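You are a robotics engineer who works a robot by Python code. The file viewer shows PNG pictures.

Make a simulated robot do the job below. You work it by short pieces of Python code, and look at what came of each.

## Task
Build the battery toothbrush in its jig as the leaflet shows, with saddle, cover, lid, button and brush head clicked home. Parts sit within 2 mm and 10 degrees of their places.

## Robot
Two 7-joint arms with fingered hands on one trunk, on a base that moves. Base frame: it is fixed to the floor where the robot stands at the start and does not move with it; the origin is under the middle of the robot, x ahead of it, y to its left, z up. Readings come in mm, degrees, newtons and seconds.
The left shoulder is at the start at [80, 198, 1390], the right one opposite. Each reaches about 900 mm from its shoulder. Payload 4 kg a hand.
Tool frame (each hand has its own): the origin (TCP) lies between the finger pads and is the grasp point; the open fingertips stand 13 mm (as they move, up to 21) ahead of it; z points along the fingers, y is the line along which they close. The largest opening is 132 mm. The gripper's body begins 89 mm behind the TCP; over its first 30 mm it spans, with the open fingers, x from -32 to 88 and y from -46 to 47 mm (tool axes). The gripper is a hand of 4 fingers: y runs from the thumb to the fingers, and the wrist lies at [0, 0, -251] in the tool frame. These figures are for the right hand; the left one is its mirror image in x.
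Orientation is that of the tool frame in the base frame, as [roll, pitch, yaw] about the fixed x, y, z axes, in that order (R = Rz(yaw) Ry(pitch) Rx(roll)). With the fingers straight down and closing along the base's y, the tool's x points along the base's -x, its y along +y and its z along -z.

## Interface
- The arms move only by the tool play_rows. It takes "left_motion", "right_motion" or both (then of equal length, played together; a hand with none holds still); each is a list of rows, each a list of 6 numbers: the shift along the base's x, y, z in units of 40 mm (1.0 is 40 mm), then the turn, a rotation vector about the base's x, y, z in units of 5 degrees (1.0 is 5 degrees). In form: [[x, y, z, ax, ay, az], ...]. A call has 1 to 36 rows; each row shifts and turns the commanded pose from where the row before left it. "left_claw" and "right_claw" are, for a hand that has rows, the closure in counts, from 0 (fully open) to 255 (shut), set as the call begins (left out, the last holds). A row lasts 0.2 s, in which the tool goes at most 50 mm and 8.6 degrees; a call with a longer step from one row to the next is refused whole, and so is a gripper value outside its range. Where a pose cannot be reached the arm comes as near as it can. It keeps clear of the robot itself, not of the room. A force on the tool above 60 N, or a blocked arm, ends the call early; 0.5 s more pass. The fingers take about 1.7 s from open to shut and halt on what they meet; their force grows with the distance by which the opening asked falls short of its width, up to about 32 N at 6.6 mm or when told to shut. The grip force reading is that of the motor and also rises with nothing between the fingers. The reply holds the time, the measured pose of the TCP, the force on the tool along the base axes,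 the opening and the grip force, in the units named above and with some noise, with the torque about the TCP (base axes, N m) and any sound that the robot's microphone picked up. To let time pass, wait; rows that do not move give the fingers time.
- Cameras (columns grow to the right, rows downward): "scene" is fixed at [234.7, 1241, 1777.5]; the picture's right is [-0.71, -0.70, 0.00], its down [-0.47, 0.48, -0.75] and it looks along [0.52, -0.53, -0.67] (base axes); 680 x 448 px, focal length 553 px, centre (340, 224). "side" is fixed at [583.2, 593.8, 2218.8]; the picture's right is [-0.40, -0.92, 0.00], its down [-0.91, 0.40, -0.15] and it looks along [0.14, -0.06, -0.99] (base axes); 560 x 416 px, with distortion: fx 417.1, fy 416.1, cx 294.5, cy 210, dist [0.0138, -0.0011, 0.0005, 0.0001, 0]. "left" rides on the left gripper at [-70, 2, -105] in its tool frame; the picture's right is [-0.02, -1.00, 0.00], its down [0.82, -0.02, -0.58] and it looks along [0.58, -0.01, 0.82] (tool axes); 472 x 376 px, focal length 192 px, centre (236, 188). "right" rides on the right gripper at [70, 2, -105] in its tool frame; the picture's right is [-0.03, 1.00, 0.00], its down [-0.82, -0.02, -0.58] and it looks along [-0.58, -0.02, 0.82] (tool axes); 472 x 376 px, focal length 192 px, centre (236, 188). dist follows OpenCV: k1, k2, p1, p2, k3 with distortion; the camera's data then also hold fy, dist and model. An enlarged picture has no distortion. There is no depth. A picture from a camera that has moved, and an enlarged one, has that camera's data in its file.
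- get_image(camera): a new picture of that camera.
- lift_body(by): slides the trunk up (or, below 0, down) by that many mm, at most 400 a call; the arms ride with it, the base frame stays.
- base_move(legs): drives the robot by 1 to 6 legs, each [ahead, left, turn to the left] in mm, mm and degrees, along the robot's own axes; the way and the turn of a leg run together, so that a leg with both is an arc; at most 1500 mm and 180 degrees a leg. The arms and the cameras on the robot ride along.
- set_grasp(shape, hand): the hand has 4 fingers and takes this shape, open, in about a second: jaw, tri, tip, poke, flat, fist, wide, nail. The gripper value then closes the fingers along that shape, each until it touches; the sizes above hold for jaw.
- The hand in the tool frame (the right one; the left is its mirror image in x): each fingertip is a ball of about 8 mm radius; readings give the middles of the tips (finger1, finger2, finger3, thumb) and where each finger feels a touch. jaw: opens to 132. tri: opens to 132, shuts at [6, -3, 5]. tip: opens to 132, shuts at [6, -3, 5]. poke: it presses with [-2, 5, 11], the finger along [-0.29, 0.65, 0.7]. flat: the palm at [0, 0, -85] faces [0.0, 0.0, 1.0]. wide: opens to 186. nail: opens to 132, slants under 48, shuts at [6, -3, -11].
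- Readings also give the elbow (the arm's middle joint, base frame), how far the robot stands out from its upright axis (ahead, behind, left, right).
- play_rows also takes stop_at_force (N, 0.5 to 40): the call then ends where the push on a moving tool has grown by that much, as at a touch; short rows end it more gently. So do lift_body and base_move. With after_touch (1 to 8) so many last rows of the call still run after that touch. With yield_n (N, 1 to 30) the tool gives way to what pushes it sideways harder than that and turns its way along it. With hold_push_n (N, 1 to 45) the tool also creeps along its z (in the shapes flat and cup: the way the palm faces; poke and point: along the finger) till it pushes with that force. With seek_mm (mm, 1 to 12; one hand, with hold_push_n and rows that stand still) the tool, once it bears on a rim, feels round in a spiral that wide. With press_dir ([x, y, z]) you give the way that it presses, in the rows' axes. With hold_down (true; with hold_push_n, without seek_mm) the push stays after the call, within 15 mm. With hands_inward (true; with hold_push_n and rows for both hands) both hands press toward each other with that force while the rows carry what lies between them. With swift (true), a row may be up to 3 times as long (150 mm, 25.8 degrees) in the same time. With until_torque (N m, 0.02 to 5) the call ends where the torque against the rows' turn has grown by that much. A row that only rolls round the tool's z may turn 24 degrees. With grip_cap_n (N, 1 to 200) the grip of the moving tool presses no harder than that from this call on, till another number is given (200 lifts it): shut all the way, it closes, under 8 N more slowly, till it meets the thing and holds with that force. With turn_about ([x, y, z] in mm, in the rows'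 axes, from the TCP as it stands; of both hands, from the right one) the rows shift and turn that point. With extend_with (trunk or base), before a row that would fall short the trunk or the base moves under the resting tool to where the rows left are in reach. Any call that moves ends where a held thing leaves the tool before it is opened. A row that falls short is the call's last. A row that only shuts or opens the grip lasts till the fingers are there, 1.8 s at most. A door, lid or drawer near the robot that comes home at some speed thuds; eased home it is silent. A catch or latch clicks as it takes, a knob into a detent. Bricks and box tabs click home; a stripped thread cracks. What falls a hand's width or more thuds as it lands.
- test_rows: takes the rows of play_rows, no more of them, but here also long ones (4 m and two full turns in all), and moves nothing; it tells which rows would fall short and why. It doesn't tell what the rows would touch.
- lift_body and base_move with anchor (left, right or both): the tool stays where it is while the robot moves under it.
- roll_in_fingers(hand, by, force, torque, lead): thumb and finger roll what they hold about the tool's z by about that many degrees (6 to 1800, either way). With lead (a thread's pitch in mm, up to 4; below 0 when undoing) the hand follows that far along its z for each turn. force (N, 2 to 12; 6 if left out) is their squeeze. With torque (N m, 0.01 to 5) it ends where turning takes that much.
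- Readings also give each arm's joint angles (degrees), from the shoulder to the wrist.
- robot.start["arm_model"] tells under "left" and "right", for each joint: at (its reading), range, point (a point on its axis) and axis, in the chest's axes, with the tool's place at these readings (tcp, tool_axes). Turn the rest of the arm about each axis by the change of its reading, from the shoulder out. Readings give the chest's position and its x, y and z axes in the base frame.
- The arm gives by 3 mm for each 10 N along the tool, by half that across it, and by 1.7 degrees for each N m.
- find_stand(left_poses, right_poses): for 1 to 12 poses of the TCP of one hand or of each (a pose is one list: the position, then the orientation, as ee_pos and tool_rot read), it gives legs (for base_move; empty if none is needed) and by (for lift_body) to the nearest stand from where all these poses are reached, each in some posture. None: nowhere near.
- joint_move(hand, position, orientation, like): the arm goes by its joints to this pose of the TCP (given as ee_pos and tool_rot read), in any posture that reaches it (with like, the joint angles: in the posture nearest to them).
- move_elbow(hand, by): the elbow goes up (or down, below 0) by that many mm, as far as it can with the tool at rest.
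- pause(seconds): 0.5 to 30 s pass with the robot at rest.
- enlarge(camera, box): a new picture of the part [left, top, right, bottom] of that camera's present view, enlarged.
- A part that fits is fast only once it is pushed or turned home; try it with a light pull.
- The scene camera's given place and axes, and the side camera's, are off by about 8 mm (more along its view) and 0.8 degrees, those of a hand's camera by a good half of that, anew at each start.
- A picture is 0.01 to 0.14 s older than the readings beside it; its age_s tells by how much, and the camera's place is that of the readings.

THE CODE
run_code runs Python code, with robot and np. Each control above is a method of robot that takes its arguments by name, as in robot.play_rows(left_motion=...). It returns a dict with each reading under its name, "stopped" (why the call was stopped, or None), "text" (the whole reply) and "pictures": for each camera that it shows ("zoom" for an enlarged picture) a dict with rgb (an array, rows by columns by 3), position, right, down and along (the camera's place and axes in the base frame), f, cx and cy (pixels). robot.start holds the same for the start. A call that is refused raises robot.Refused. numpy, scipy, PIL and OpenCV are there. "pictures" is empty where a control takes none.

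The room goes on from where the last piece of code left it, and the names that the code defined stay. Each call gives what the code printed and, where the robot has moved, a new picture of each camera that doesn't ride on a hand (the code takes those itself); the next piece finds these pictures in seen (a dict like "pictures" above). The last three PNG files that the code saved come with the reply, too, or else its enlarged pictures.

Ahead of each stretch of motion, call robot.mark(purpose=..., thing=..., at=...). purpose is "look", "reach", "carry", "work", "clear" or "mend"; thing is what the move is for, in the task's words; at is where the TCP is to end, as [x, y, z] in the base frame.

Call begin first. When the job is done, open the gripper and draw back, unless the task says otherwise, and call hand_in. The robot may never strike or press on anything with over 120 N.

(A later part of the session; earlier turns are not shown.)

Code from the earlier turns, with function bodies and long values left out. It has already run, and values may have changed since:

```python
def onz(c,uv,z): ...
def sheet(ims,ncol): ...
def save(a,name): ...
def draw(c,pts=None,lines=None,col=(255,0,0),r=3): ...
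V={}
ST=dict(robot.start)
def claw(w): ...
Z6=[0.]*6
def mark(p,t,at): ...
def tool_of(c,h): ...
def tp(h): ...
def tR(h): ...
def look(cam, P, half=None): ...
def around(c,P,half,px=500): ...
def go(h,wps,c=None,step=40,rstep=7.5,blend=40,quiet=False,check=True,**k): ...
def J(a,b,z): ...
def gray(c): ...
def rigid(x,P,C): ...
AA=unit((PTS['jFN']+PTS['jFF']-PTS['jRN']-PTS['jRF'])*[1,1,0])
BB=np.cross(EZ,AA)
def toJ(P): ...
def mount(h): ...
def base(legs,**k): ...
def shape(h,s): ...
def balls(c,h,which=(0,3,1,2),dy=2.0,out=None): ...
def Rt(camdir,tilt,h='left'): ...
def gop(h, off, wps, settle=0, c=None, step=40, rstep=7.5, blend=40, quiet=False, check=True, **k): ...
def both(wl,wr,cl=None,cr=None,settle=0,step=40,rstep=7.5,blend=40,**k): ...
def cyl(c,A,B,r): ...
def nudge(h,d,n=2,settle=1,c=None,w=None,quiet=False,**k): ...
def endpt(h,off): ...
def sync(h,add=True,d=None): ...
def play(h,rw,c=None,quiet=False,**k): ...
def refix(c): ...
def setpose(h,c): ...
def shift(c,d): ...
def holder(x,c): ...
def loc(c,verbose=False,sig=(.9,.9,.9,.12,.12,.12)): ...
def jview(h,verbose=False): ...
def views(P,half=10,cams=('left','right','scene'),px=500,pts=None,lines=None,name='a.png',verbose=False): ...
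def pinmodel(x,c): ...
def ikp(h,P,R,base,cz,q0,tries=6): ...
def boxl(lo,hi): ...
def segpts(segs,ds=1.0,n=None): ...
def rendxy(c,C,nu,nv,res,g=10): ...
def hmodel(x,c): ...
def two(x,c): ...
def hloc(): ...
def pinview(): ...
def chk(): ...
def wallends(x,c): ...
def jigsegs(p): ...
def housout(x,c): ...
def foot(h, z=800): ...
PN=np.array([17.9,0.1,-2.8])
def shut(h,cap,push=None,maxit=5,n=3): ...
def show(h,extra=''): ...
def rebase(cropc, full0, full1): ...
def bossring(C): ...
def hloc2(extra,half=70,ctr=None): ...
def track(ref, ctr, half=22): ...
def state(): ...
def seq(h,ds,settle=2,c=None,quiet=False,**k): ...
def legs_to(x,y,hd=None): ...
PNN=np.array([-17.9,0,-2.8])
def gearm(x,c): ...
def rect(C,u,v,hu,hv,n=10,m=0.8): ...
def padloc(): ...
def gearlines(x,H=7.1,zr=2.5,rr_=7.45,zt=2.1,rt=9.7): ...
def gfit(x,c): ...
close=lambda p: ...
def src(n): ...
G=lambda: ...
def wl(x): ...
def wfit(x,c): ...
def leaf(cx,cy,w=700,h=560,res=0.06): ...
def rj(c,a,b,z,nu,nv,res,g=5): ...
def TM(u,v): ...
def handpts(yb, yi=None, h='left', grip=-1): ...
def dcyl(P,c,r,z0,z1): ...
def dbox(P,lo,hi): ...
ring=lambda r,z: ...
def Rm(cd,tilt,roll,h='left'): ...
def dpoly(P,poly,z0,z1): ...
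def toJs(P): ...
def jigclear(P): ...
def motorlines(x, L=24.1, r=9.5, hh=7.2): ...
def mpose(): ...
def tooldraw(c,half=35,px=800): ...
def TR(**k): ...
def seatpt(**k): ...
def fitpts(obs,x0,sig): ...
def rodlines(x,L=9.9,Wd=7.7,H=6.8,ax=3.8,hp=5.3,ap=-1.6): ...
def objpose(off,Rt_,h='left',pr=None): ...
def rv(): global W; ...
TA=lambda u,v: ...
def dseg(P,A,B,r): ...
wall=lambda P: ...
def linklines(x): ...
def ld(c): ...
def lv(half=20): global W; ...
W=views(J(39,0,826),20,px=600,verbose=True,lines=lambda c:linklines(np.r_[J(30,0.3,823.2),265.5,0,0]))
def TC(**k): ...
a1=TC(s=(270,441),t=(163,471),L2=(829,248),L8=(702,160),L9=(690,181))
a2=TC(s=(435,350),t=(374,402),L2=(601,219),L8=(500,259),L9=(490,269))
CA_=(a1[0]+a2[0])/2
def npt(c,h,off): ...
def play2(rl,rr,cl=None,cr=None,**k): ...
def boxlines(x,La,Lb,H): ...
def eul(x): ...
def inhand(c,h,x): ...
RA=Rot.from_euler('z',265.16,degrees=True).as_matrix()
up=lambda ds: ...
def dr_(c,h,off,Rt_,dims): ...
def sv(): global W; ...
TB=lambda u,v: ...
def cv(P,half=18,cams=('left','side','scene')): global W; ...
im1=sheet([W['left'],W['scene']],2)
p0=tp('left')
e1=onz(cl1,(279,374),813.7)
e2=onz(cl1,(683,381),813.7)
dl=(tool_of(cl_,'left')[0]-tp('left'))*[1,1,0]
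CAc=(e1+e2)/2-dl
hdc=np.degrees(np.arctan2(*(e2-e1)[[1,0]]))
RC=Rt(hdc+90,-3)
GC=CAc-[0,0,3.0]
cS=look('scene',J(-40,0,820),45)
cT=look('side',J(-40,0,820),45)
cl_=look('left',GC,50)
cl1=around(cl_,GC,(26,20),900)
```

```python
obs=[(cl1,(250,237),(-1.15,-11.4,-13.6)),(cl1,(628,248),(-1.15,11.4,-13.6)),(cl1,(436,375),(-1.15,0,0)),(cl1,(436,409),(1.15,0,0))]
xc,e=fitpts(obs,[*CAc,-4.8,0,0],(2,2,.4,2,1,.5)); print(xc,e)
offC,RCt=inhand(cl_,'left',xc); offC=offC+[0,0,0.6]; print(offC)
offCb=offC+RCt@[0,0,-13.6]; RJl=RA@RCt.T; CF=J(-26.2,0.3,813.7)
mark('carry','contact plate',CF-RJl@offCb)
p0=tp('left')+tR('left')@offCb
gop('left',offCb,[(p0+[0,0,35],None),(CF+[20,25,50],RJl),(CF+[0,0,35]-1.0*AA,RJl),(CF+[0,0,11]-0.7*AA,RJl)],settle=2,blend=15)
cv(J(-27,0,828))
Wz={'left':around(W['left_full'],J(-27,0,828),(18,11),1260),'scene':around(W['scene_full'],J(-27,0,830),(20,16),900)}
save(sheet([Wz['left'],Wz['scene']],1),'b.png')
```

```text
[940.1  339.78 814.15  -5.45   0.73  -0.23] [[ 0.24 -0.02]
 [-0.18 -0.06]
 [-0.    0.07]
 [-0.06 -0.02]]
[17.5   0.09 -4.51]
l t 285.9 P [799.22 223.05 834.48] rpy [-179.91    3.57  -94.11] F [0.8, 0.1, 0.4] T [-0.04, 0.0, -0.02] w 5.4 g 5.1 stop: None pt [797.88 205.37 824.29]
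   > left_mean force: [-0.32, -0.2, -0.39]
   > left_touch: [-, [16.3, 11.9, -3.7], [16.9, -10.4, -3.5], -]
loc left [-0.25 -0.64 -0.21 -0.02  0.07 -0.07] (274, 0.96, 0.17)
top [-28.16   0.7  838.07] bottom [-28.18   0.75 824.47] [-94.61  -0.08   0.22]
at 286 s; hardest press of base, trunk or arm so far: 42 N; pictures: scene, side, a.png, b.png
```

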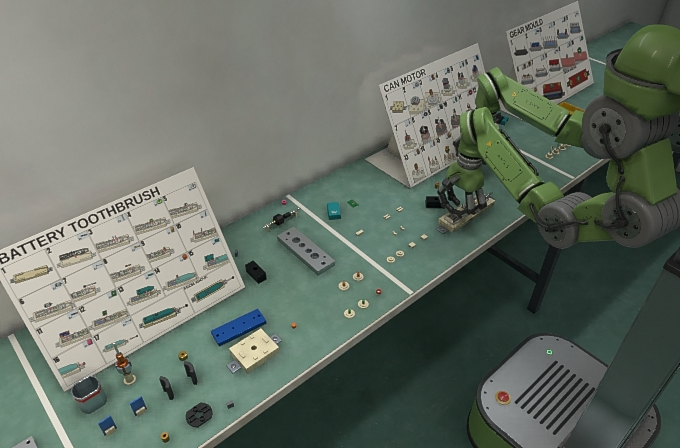

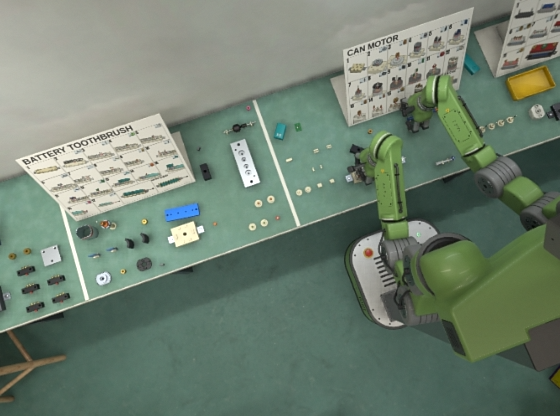

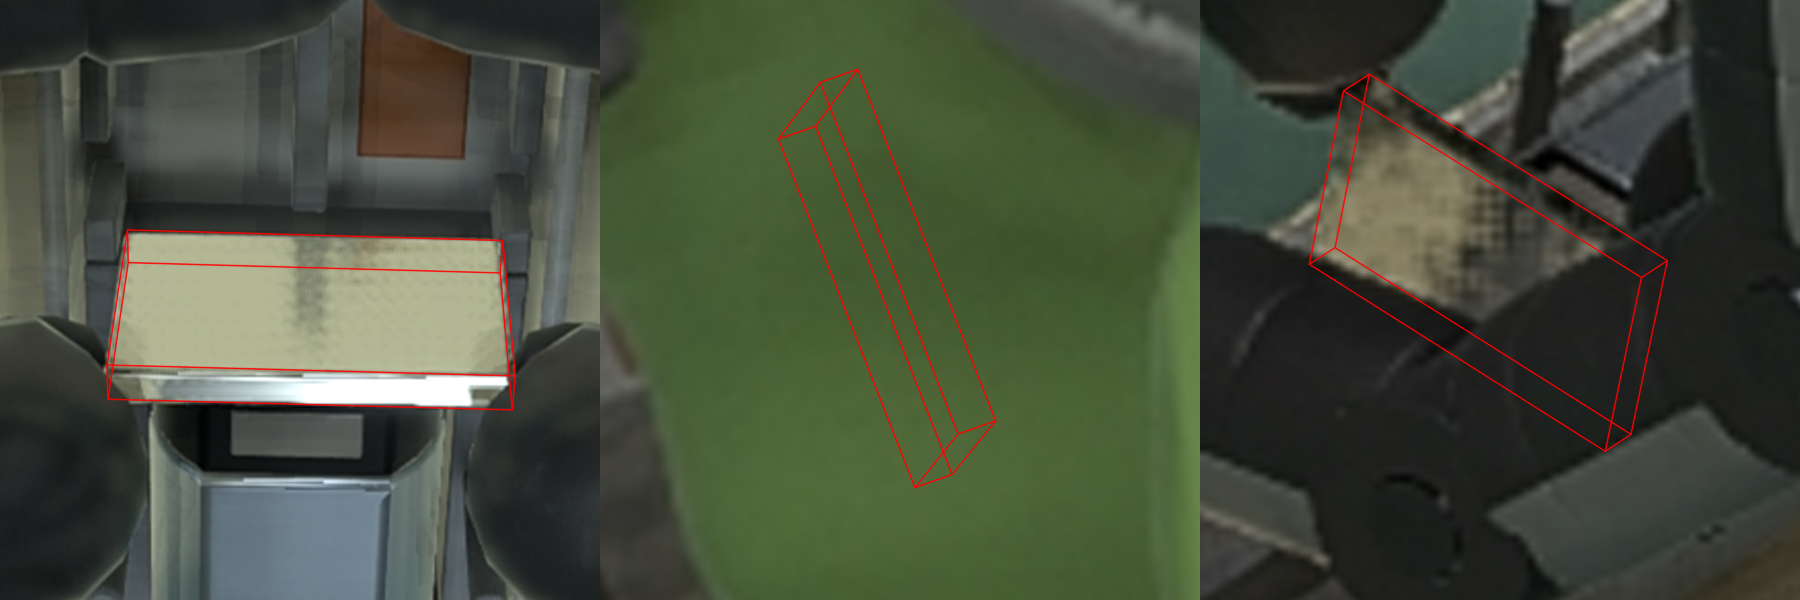

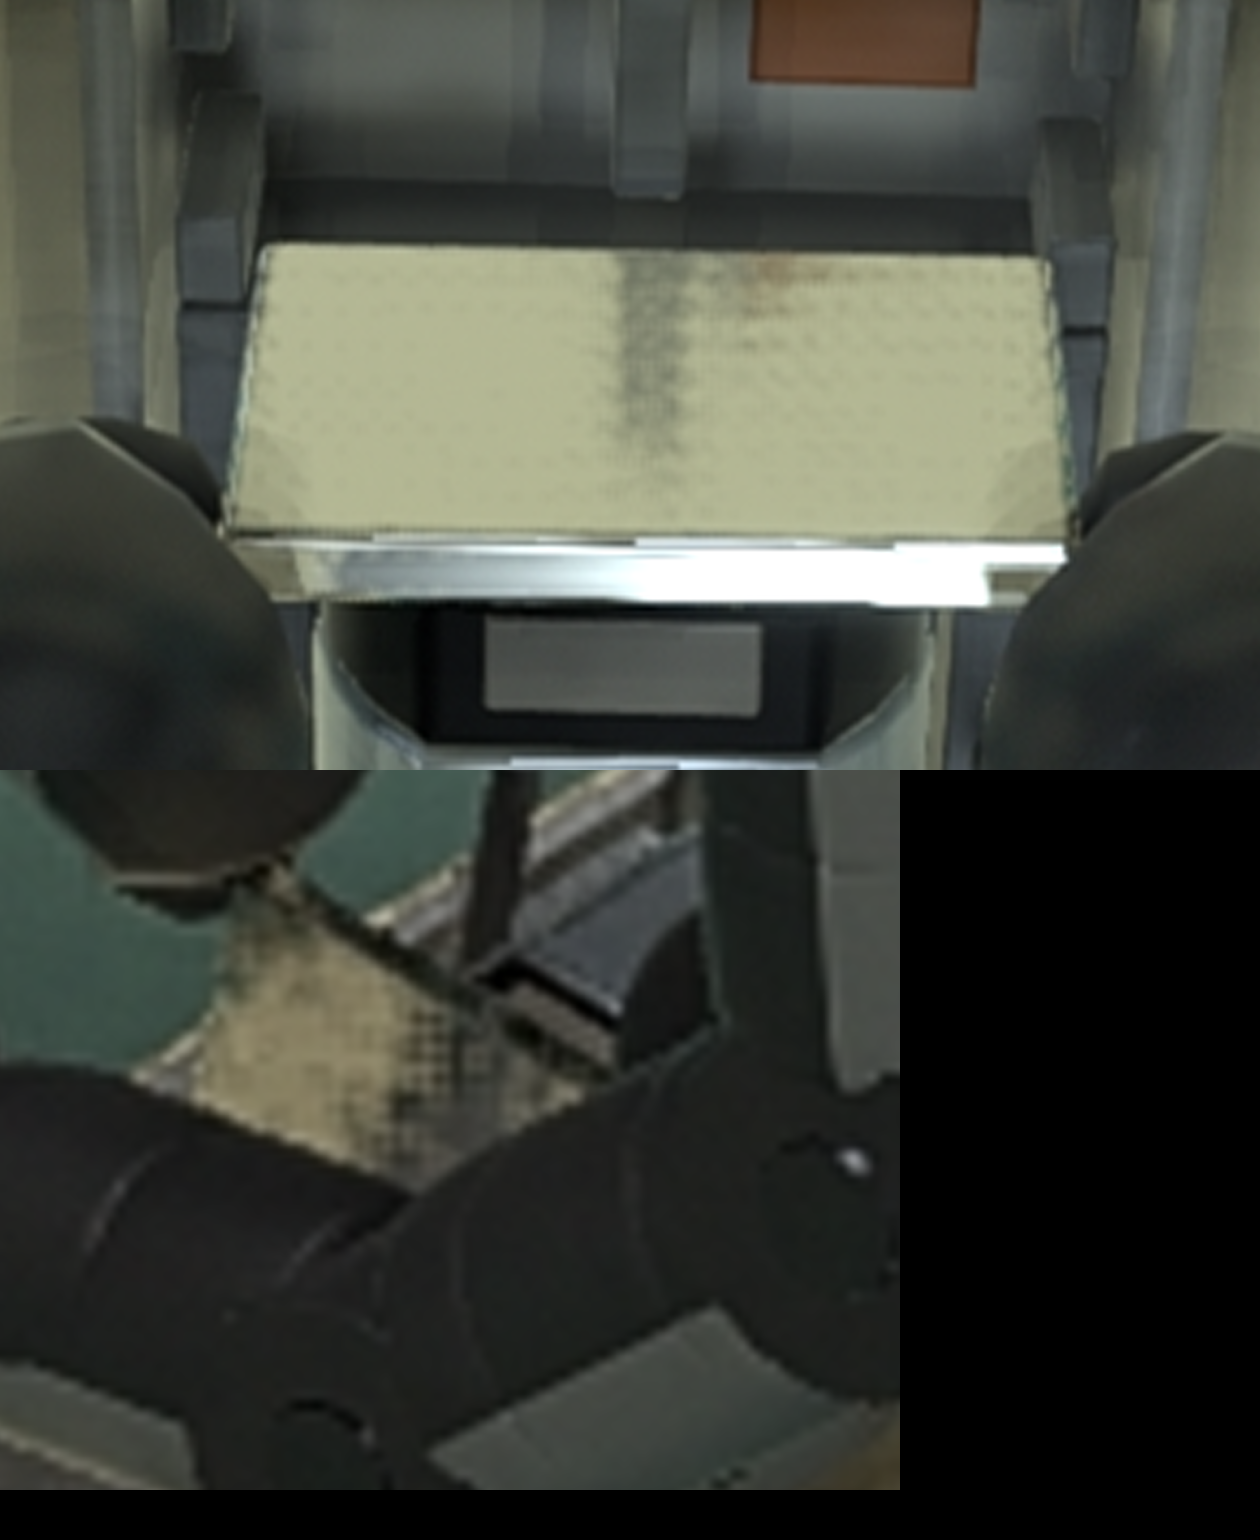

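```python
l=Wz['left']
for nm,u,z in [('post -b',(241,300),821.4),('post +b',(1053,324),821.4),('wall',(215,309),821.4),('wall foot',(650,187),813.7),('rib',(648,197),819.5)]: print(nm,toJ(onz(l,u,z)))
gop('left',offCb,[(J(-26.35,0.3,823.2),RJl),(J(-26.35,0.3,821.0),RJl)],settle=2,step=1.3,blend=0.3,stop_at_force=1.5)
cv(J(-27,0,826))
```

```text
post -b [-25.01 -11.72 821.4 ]
post +b [-24.99  12.57 821.4 ]
wall [-24.66 -12.5  821.4 ]
wall foot [-24.47   0.39 813.7 ]
rib [-27.87   0.32 819.5 ]
l t 287.5 P [798.96 221.64 831.38] rpy [-179.98    3.5   -94.52] F [-0.7, -0.4, 1.2] T [0.01, -0.04, -0.02] w 5.4 g 5.0 stop: None pt [797.49 203.95 821.21]
   > left_mean force: [0.45, 0.16, 0.52]
   > left_touch: [-, [17.4, 11.9, -3.4], [16.9, -10.8, -5.0], -]
loc left [-0.15  0.58 -0.6  -0.04  0.1  -0.01] (272, 0.98, 0.18)
top [-25.54   0.41 835.35] bottom [-25.55   0.46 821.75] [-95.08  -0.03   0.17]
at 288 s; hardest press of base, trunk or arm so far: 42 N; pictures: scene, side, a.png
```

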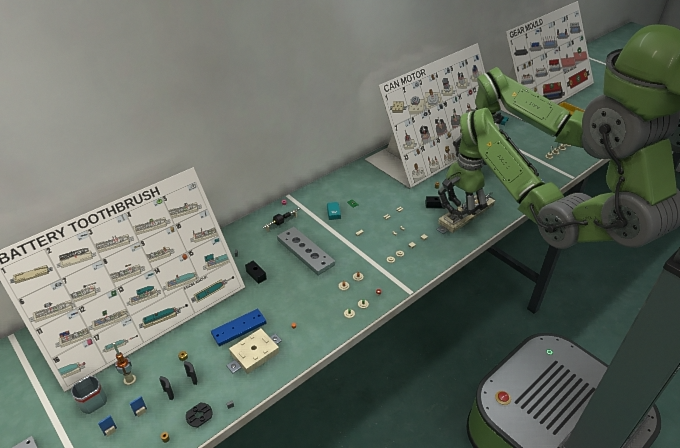

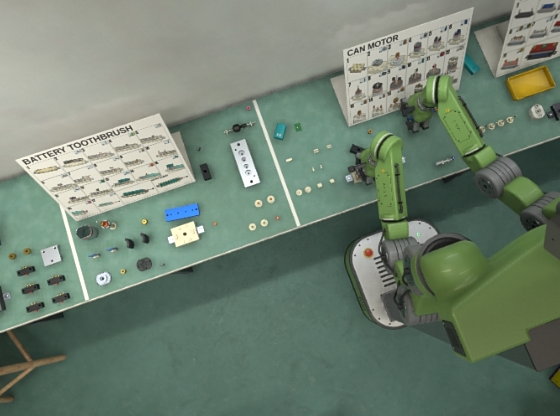

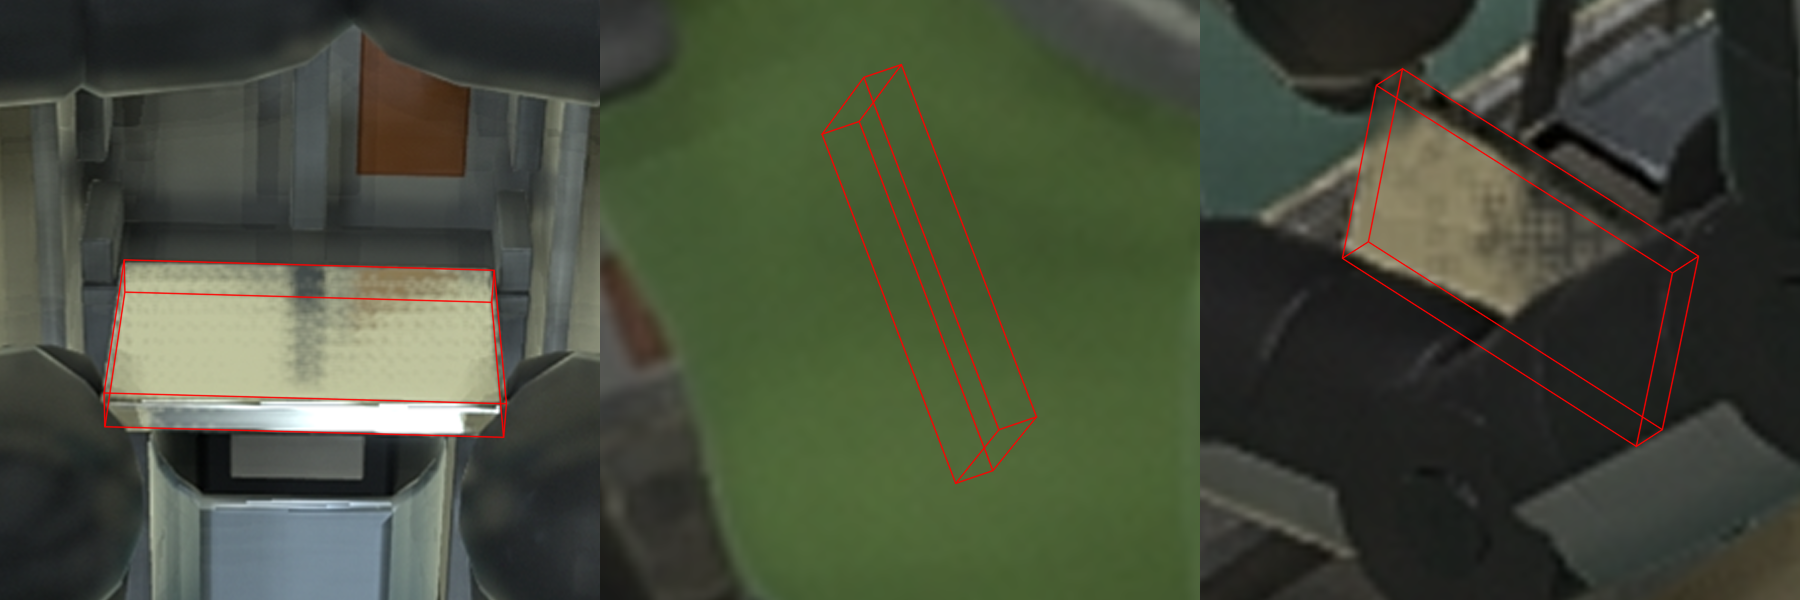

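```python
r=seq('left',[-0.65*AA,[0,0,0]]+[[0,0,-1.1]]*7,settle=2,stop_at_force=1.8)
cv(J(-27,0,823))
```

```text
l t 288.9 P [797.77 221.8  831.99] rpy [-179.91    3.56  -94.49] F [-0.3, 0.0, -0.2] T [0.02, 0.0, 0.0] w 5.4 g 5.0 stop: stopped in row 4 (left hand): the force on the tool changed by as much as was asked; the commanded pose now lies on the row's line, as far along as the tool got 
   > left_touch: [-, [16.4, 11.6, -3.9], [17.7, -11.1, -5.0], -]
loc left [-1.09 -0.11  0.1   0.    0.02  0.02] (270, 0.98, 0.17)
top [-26.28  -0.1  835.3 ] bottom [-26.29  -0.06 821.7 ] [-95.08  -0.05   0.17]
at 289 s; hardest press of base, trunk or arm so far: 42 N; pictures: scene, side, a.png
```

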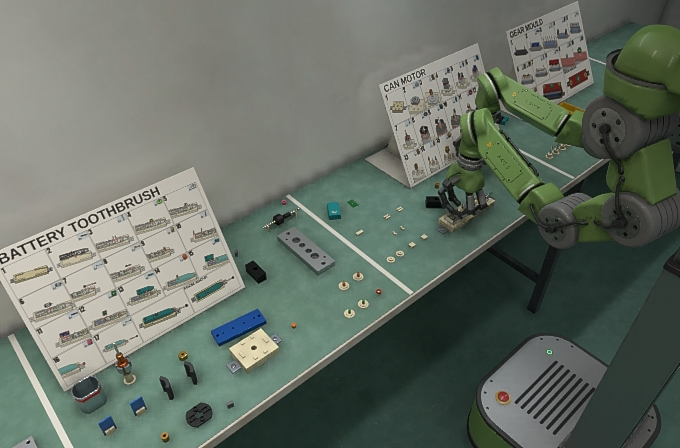

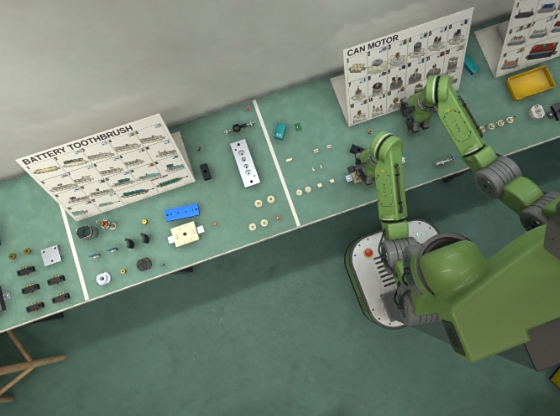

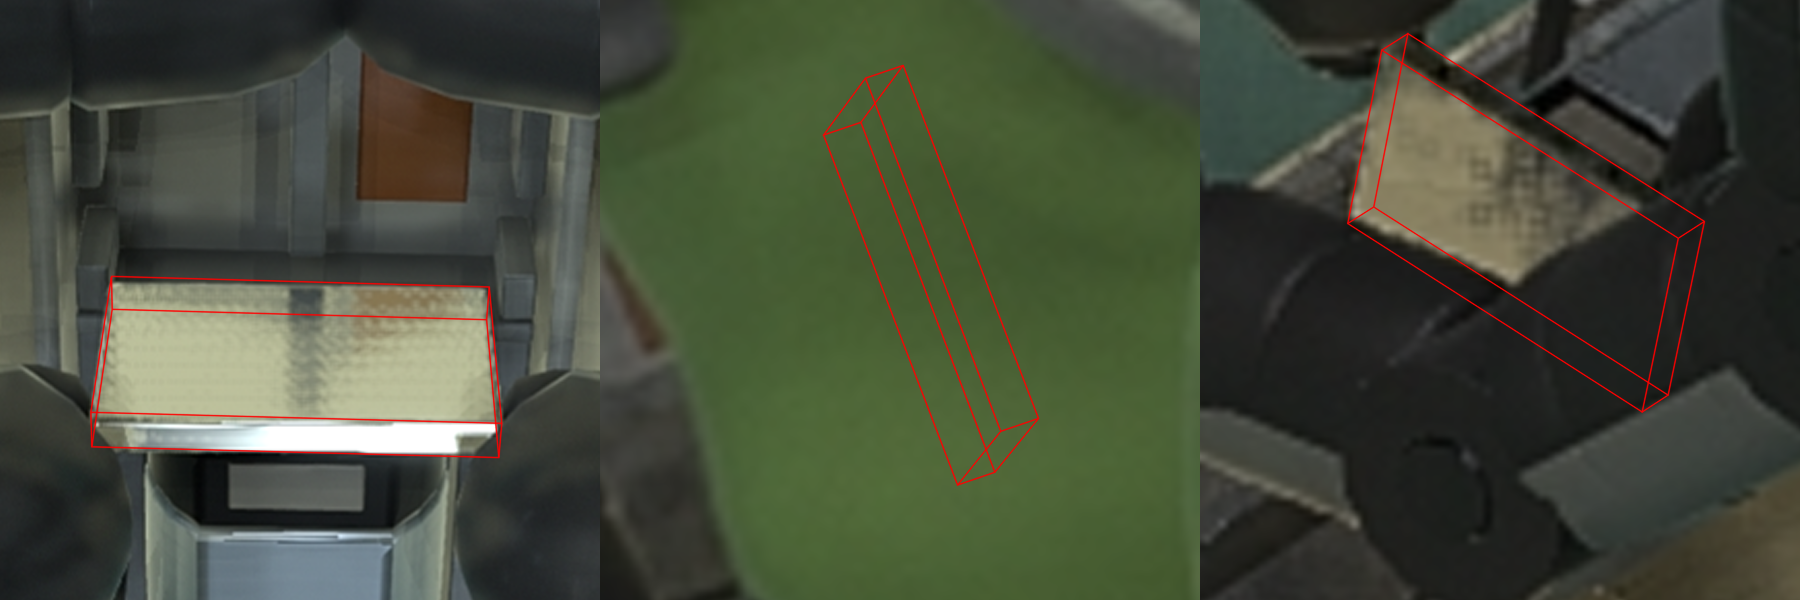

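```python
rw=[list(np.r_[(-0.55*AA+0.3*BB+[0,0,0.2])/40,0,0,-0.6/5])]+[Z6]+[[0,0,-1.0/40,0,0,0]]*8+[Z6]*2
r=play('left',[list(map(float,x)) for x in rw],stop_at_force=1.8)
cv(J(-27,0,823))
```

```text
l t 290.7 P [799.13 222.32 830.39] rpy [-179.97    3.52  -94.85] F [0.6, 0.1, -0.9] T [0.0, -0.01, -0.02] w 5.4 g 4.9 stop: stopped in row 7 (left hand): the force on the tool changed by as much as was asked; the commanded pose now lies on the row's line, as far along as the tool got 
   > left_touch: [-, [17.4, 11.5, -3.5], [16.9, -11.7, -3.9], -]
loc left [-0.53 -0.55  0.35 -0.03 -0.02  0.16] (288, 0.92, 0.19)
top [-27.37   0.23 833.43] bottom [-27.37   0.25 819.83] [-95.58  -0.03   0.06]
at 291 s; hardest press of base, trunk or arm so far: 42 N; pictures: scene, side, a.png
```

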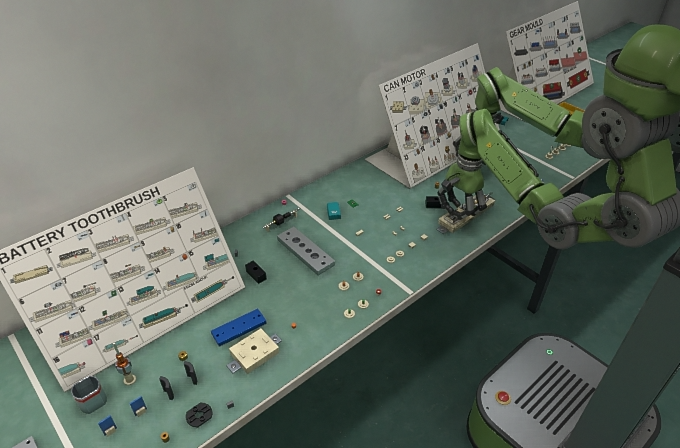

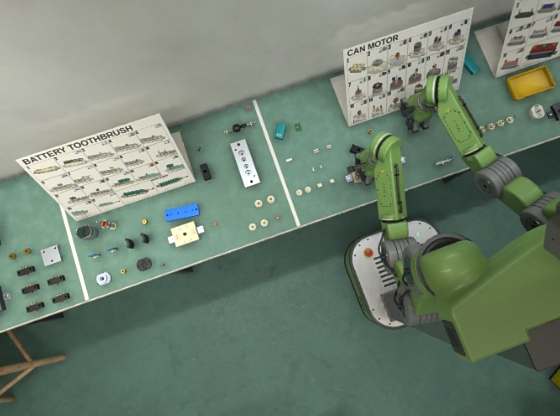

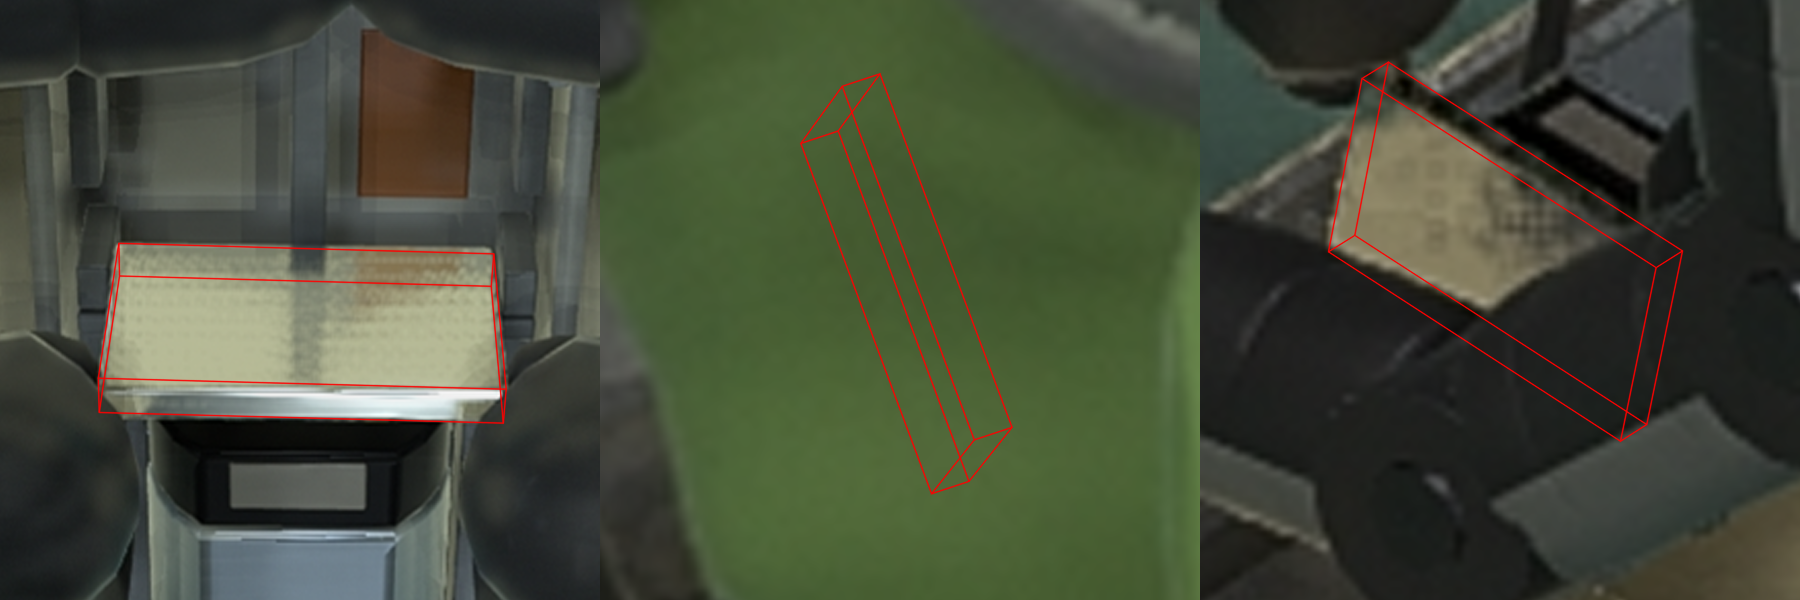

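```python
r=seq('left',[1.15*AA+[0,0,0.1],[0,0,0]]+[[0,0,-1.0]]*6,settle=2,stop_at_force=2.0)
cv(J(-27,0,823))
```

```text
l t 292.0 P [798.99 221.68 828.73] rpy [179.99   3.47 -95.07] F [0.7, -1.0, 2.2] T [-0.01, 0.0, 0.0] w 5.4 g 5.1 stop: stopped in row 4 (left hand): the force on the tool changed by as much as was asked; the commanded pose now lies on the row's line, as far along as the tool got 
   > left_touch: [-, [17.5, 10.6, -4.2], [17.7, -12.2, -4.2], -]
loc left [-0.51  0.17 -0.96 -0.04  0.1  -0.05] (269, 0.97, 0.16)
top [-26.04   0.64 833.06] bottom [-26.04   0.68 819.46] [-95.58  -0.01   0.14]
at 292 s; hardest press of base, trunk or arm so far: 42 N; pictures: scene, side, a.png
```

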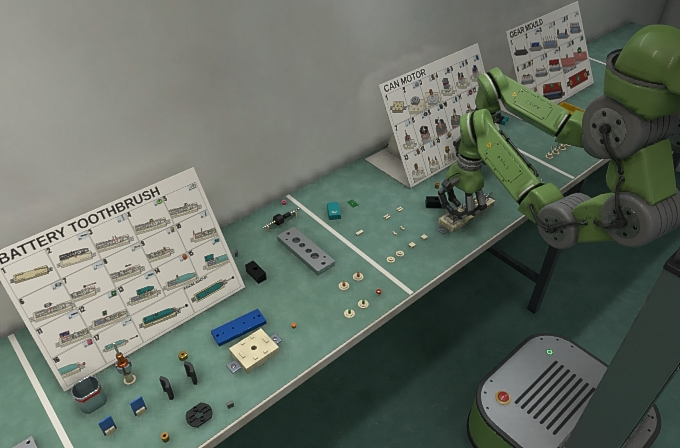

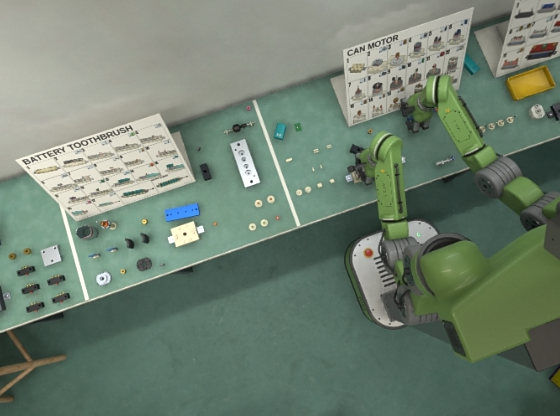

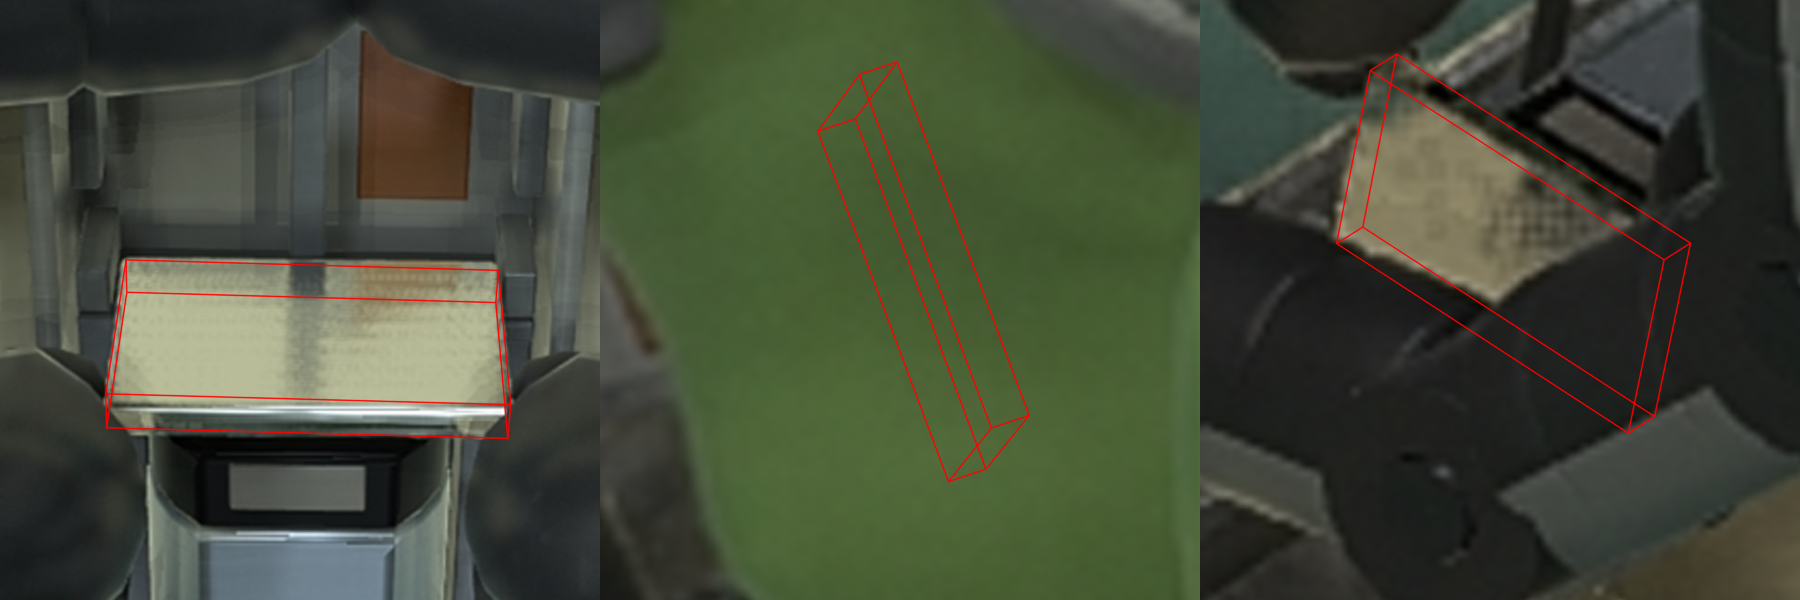

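```python
Wz={'left':around(W['left_full'],J(-27,0,824),(16,10),1600),'scene':around(W['scene_full'],J(-27,0,828),(20,14),1000)}
save(sheet([Wz['left'],Wz['scene']],1),'b.png')
print(toJ(W['left_full']['position']))
```

```text
[-106.9     1.47  938.83]
at 292 s; hardest press of base, trunk or arm so far: 42 N; pictures: b.png
```

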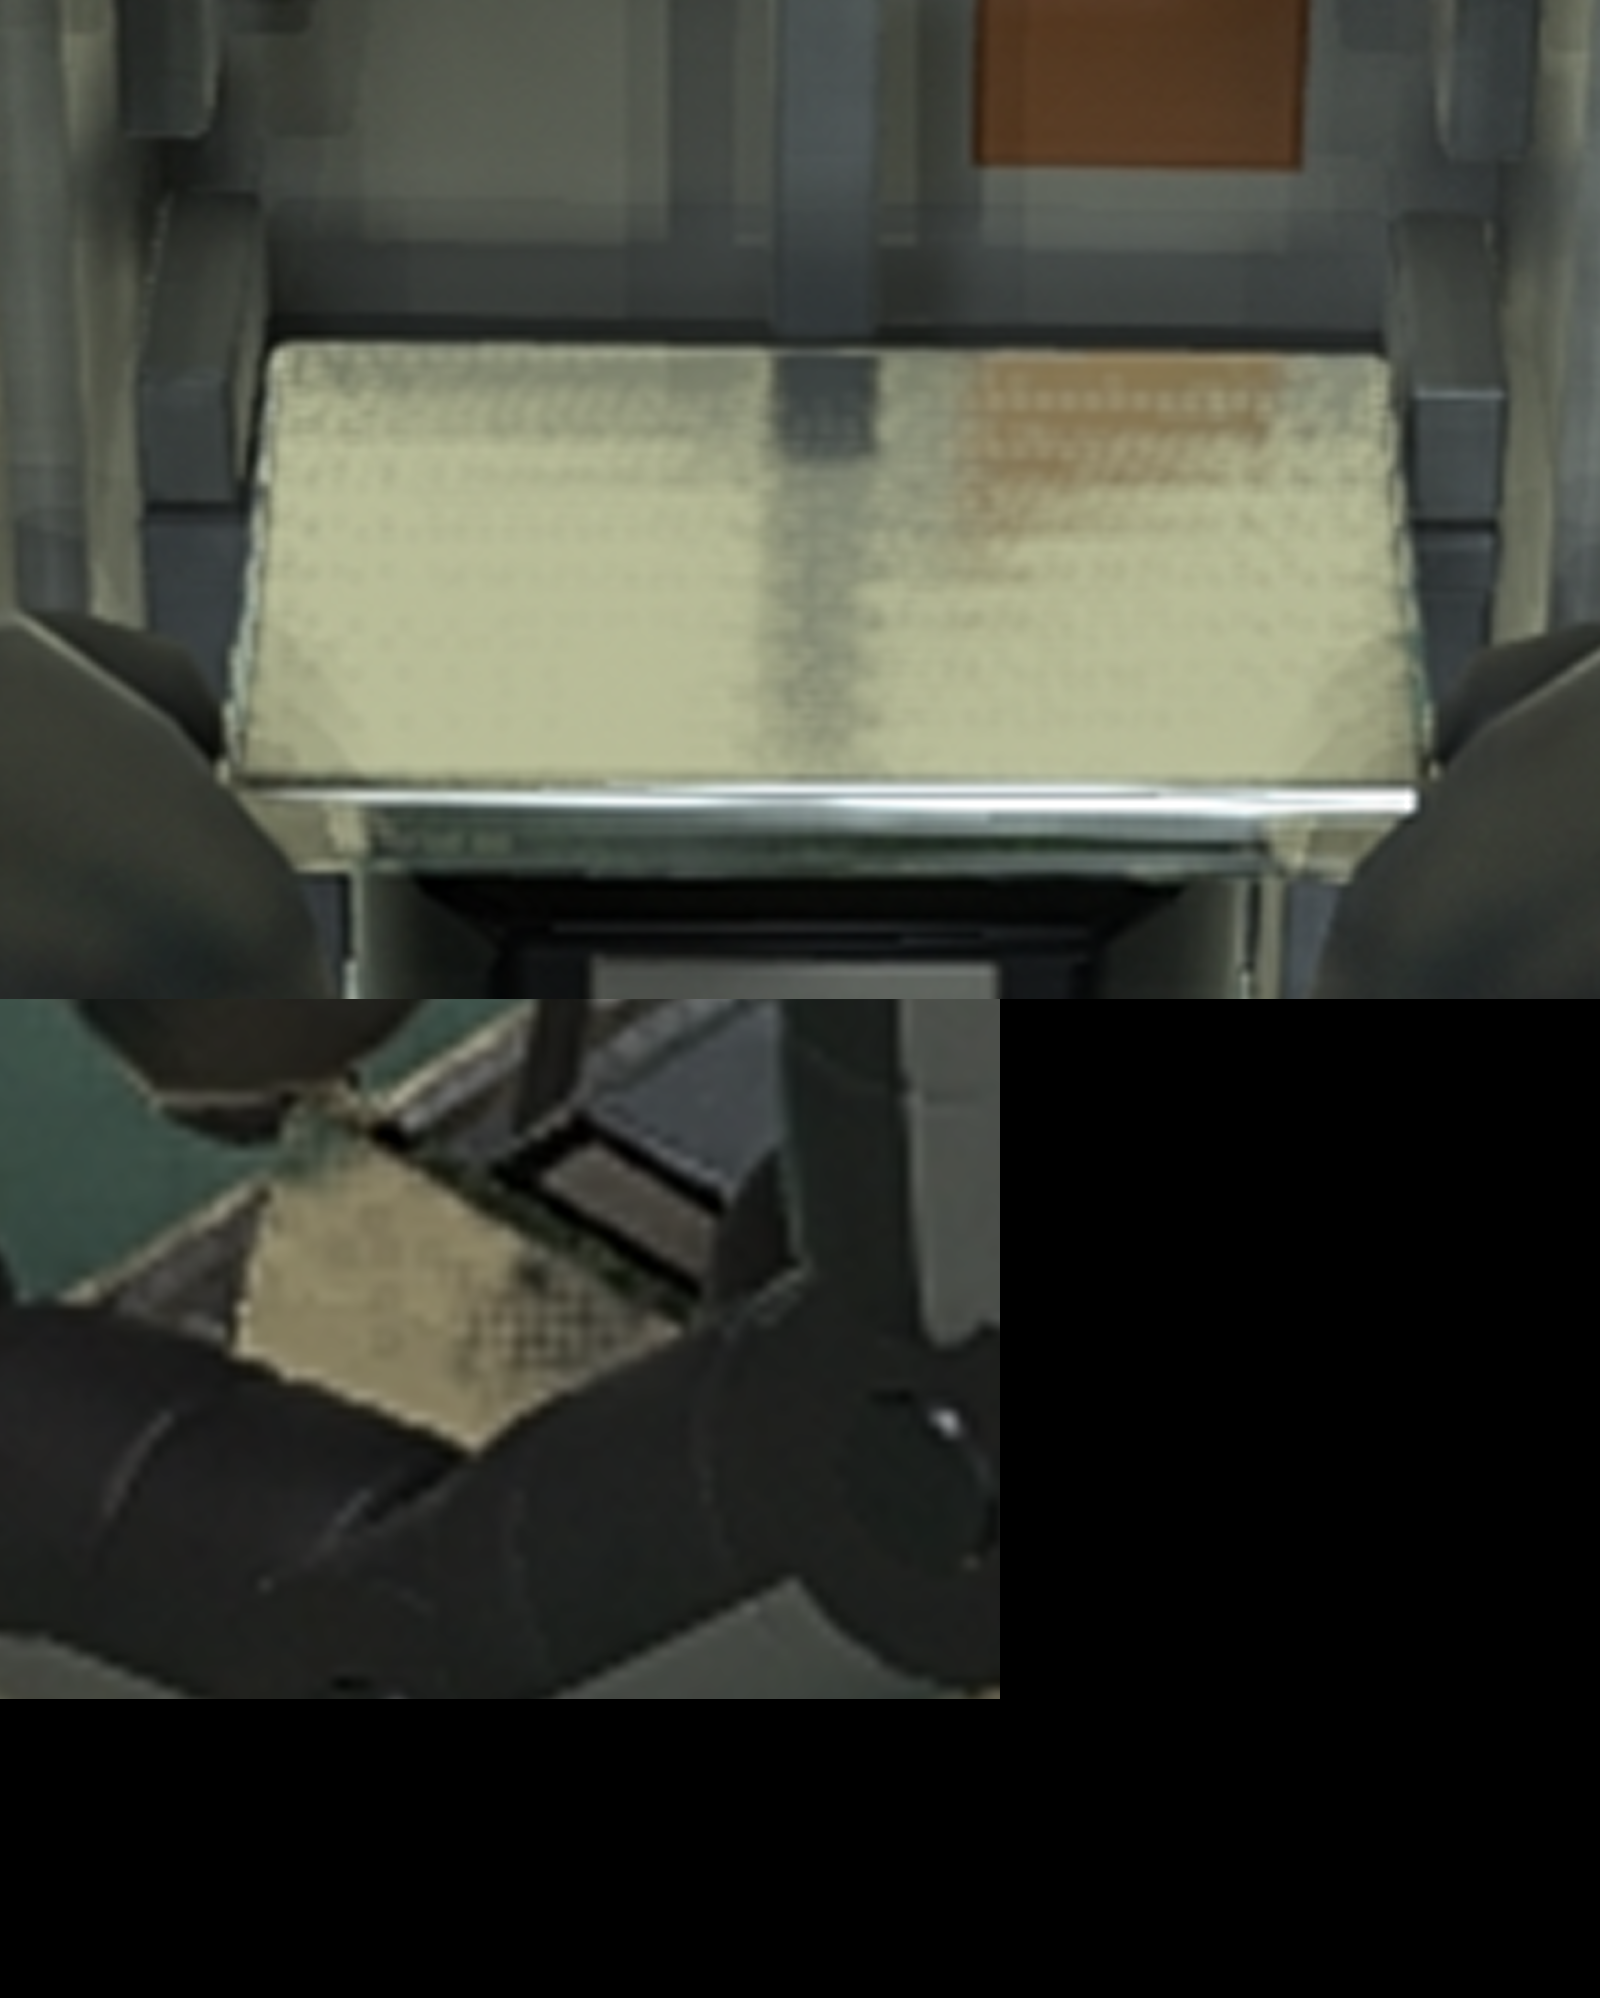

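```python
r=seq('left',[[0,0,1.1],0.5*AA,[0,0,0]]+[[0,0,-1.0]]*7,settle=2,stop_at_force=2.5)
cv(J(-27,0,823))
```

```text
l t 294.6 P [799.55 221.13 823.93] rpy [-179.99    3.58  -95.06] F [0.2, 0.1, 0.4] T [-0.05, 0.0, 0.0] w 5.4 g 4.8 stop: None 
   > left_mean force: [0.27, -0.16, 0.12]
   > left_touch: [-, [17.2, 11.5, -4.3], [16.7, -12.1, -4.0], -]
loc left [ 0.25 -0.04 -0.25  0.02  0.03 -0.05] (280, 0.95, 0.19)
top [-25.55   0.36 827.61] bottom [-25.56   0.38 814.01] [-95.57  -0.05   0.1 ]
at 295 s; hardest press of base, trunk or arm so far: 42 N; pictures: scene, side, a.png
```

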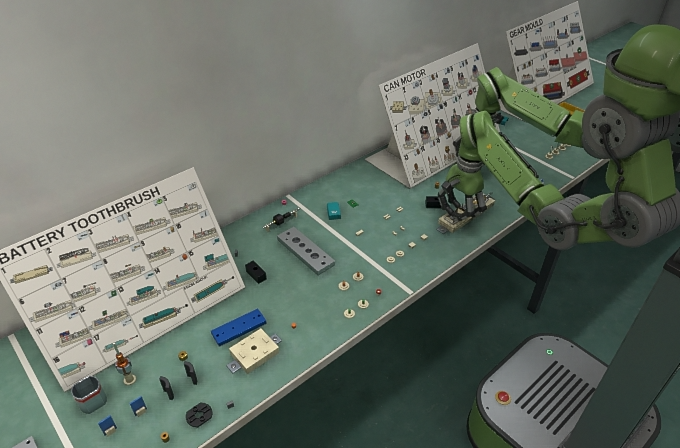

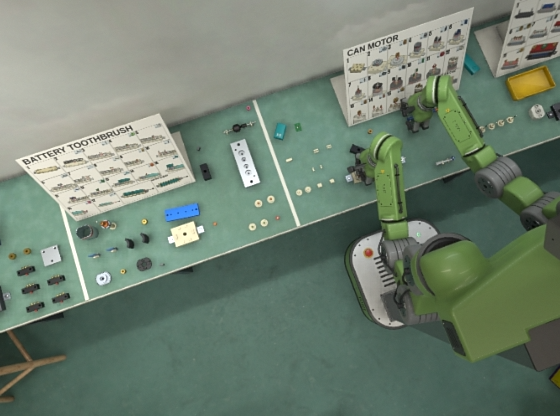

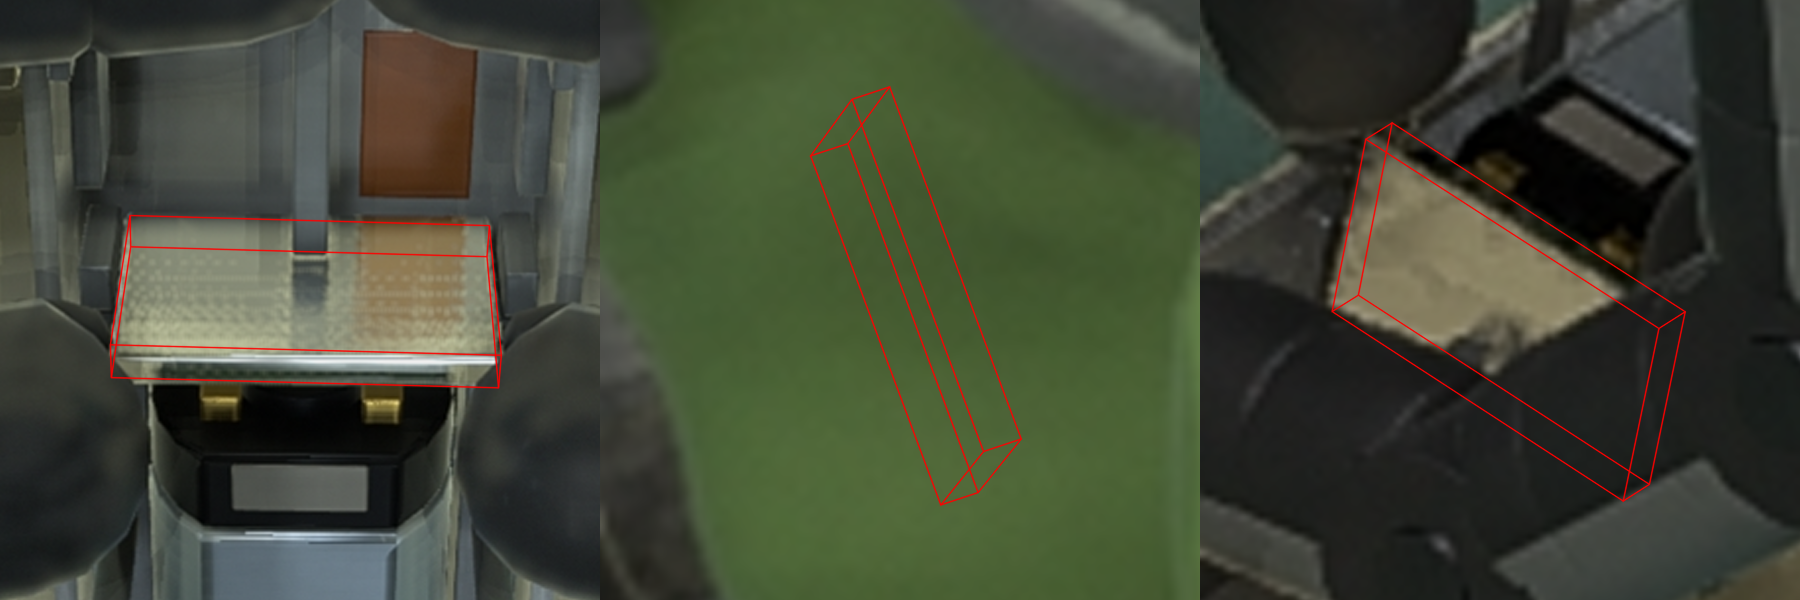

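```python
mark('clear','contact plate',tp('left')+[0,0,25])
play('left',[Z6]*3,c=claw(24))
W=views(J(-48,0,823),34,cams=('left','scene'),px=800)
V['L17']=W['left_full']
PB=np.array([1044.7,360.2,800]); RP=Rt(80,4); B=ST['robot x, y, heading']
for bx,by in ((372,109),(400,109),(420,109),(420,140),(440,160)):
    print(bx,by,ikp('left',PB-RP@PNN,RP,[bx,by,B[2]],1288,np.array([25,22,35,35,35,-107,-150.]))[:2])
    print('   jig',ikp('left',J(-9,0,831)-Rt(85,4)@PNN,Rt(85,4),[bx,by,B[2]],1288,np.array(ST['left_joint angles']))[:2])
save(rendxy(V['L3'],(1050,385,801.6),900,900,0.13,10),'b.png')
```

```text
l t 296.0 P [799.34 221.16 824.28] rpy [-179.99    3.58  -95.06] F [0.2, 0.1, -0.5] T [0.0, 0.01, -0.04] w 23.0 g 0.1 stop: None 
   > left_mean force: [-0.09, 0.25, -0.13]
372 109 (array([  10.18,   44.15,   16.28,   23.37,   35.89, -102.64, -164.26]), np.float64(0.0049362950340955175))
   jig (array([ -14.79,  -29.61,   65.64,   70.38,   53.57, -133.66, -115.33]), np.float64(0.00020166479755238847))
400 109 (array([  10.48,   30.4 ,   29.2 ,   29.27,   39.26, -109.7 , -160.82]), np.float64(0.0011786822276657887))
   jig (array([ -16.42,  -36.02,   67.06,   75.47,   53.54, -133.66, -113.7 ]), np.float64(0.00031144358007290866))
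420 109 (array([  10.71,   22.7 ,   35.56,   33.23,   41.2 , -113.46, -158.94]), np.float64(0.00033662392118011144))
   jig (array([ -17.76,  -40.37,   67.57,   79.27,   53.35, -133.42, -112.54]), np.float64(0.0005741519952842001))
420 140 (array([   7.38,   21.72,   36.56,   33.42,   41.24, -113.42, -155.62]), np.float64(0.0003101309306916694))
   jig (array([ -22.98,  -37.72,   67.9 ,   76.11,   52.6 , -132.49, -108.  ]), np.float64(0.0006317791469408554))
440 160 (array([   5.25,   14.62,   42.03,   37.13,   42.8 , -116.26, -151.84]), np.float64(0.0008104107680080695))
   jig (array([ -27.99,  -39.72,   68.57,   77.27,   51.86, -131.62, -103.64]), np.float64(0.0009470869574520252))
at 296 s; hardest press of base, trunk or arm so far: 42 N; pictures: scene, side, a.png, b.png
```

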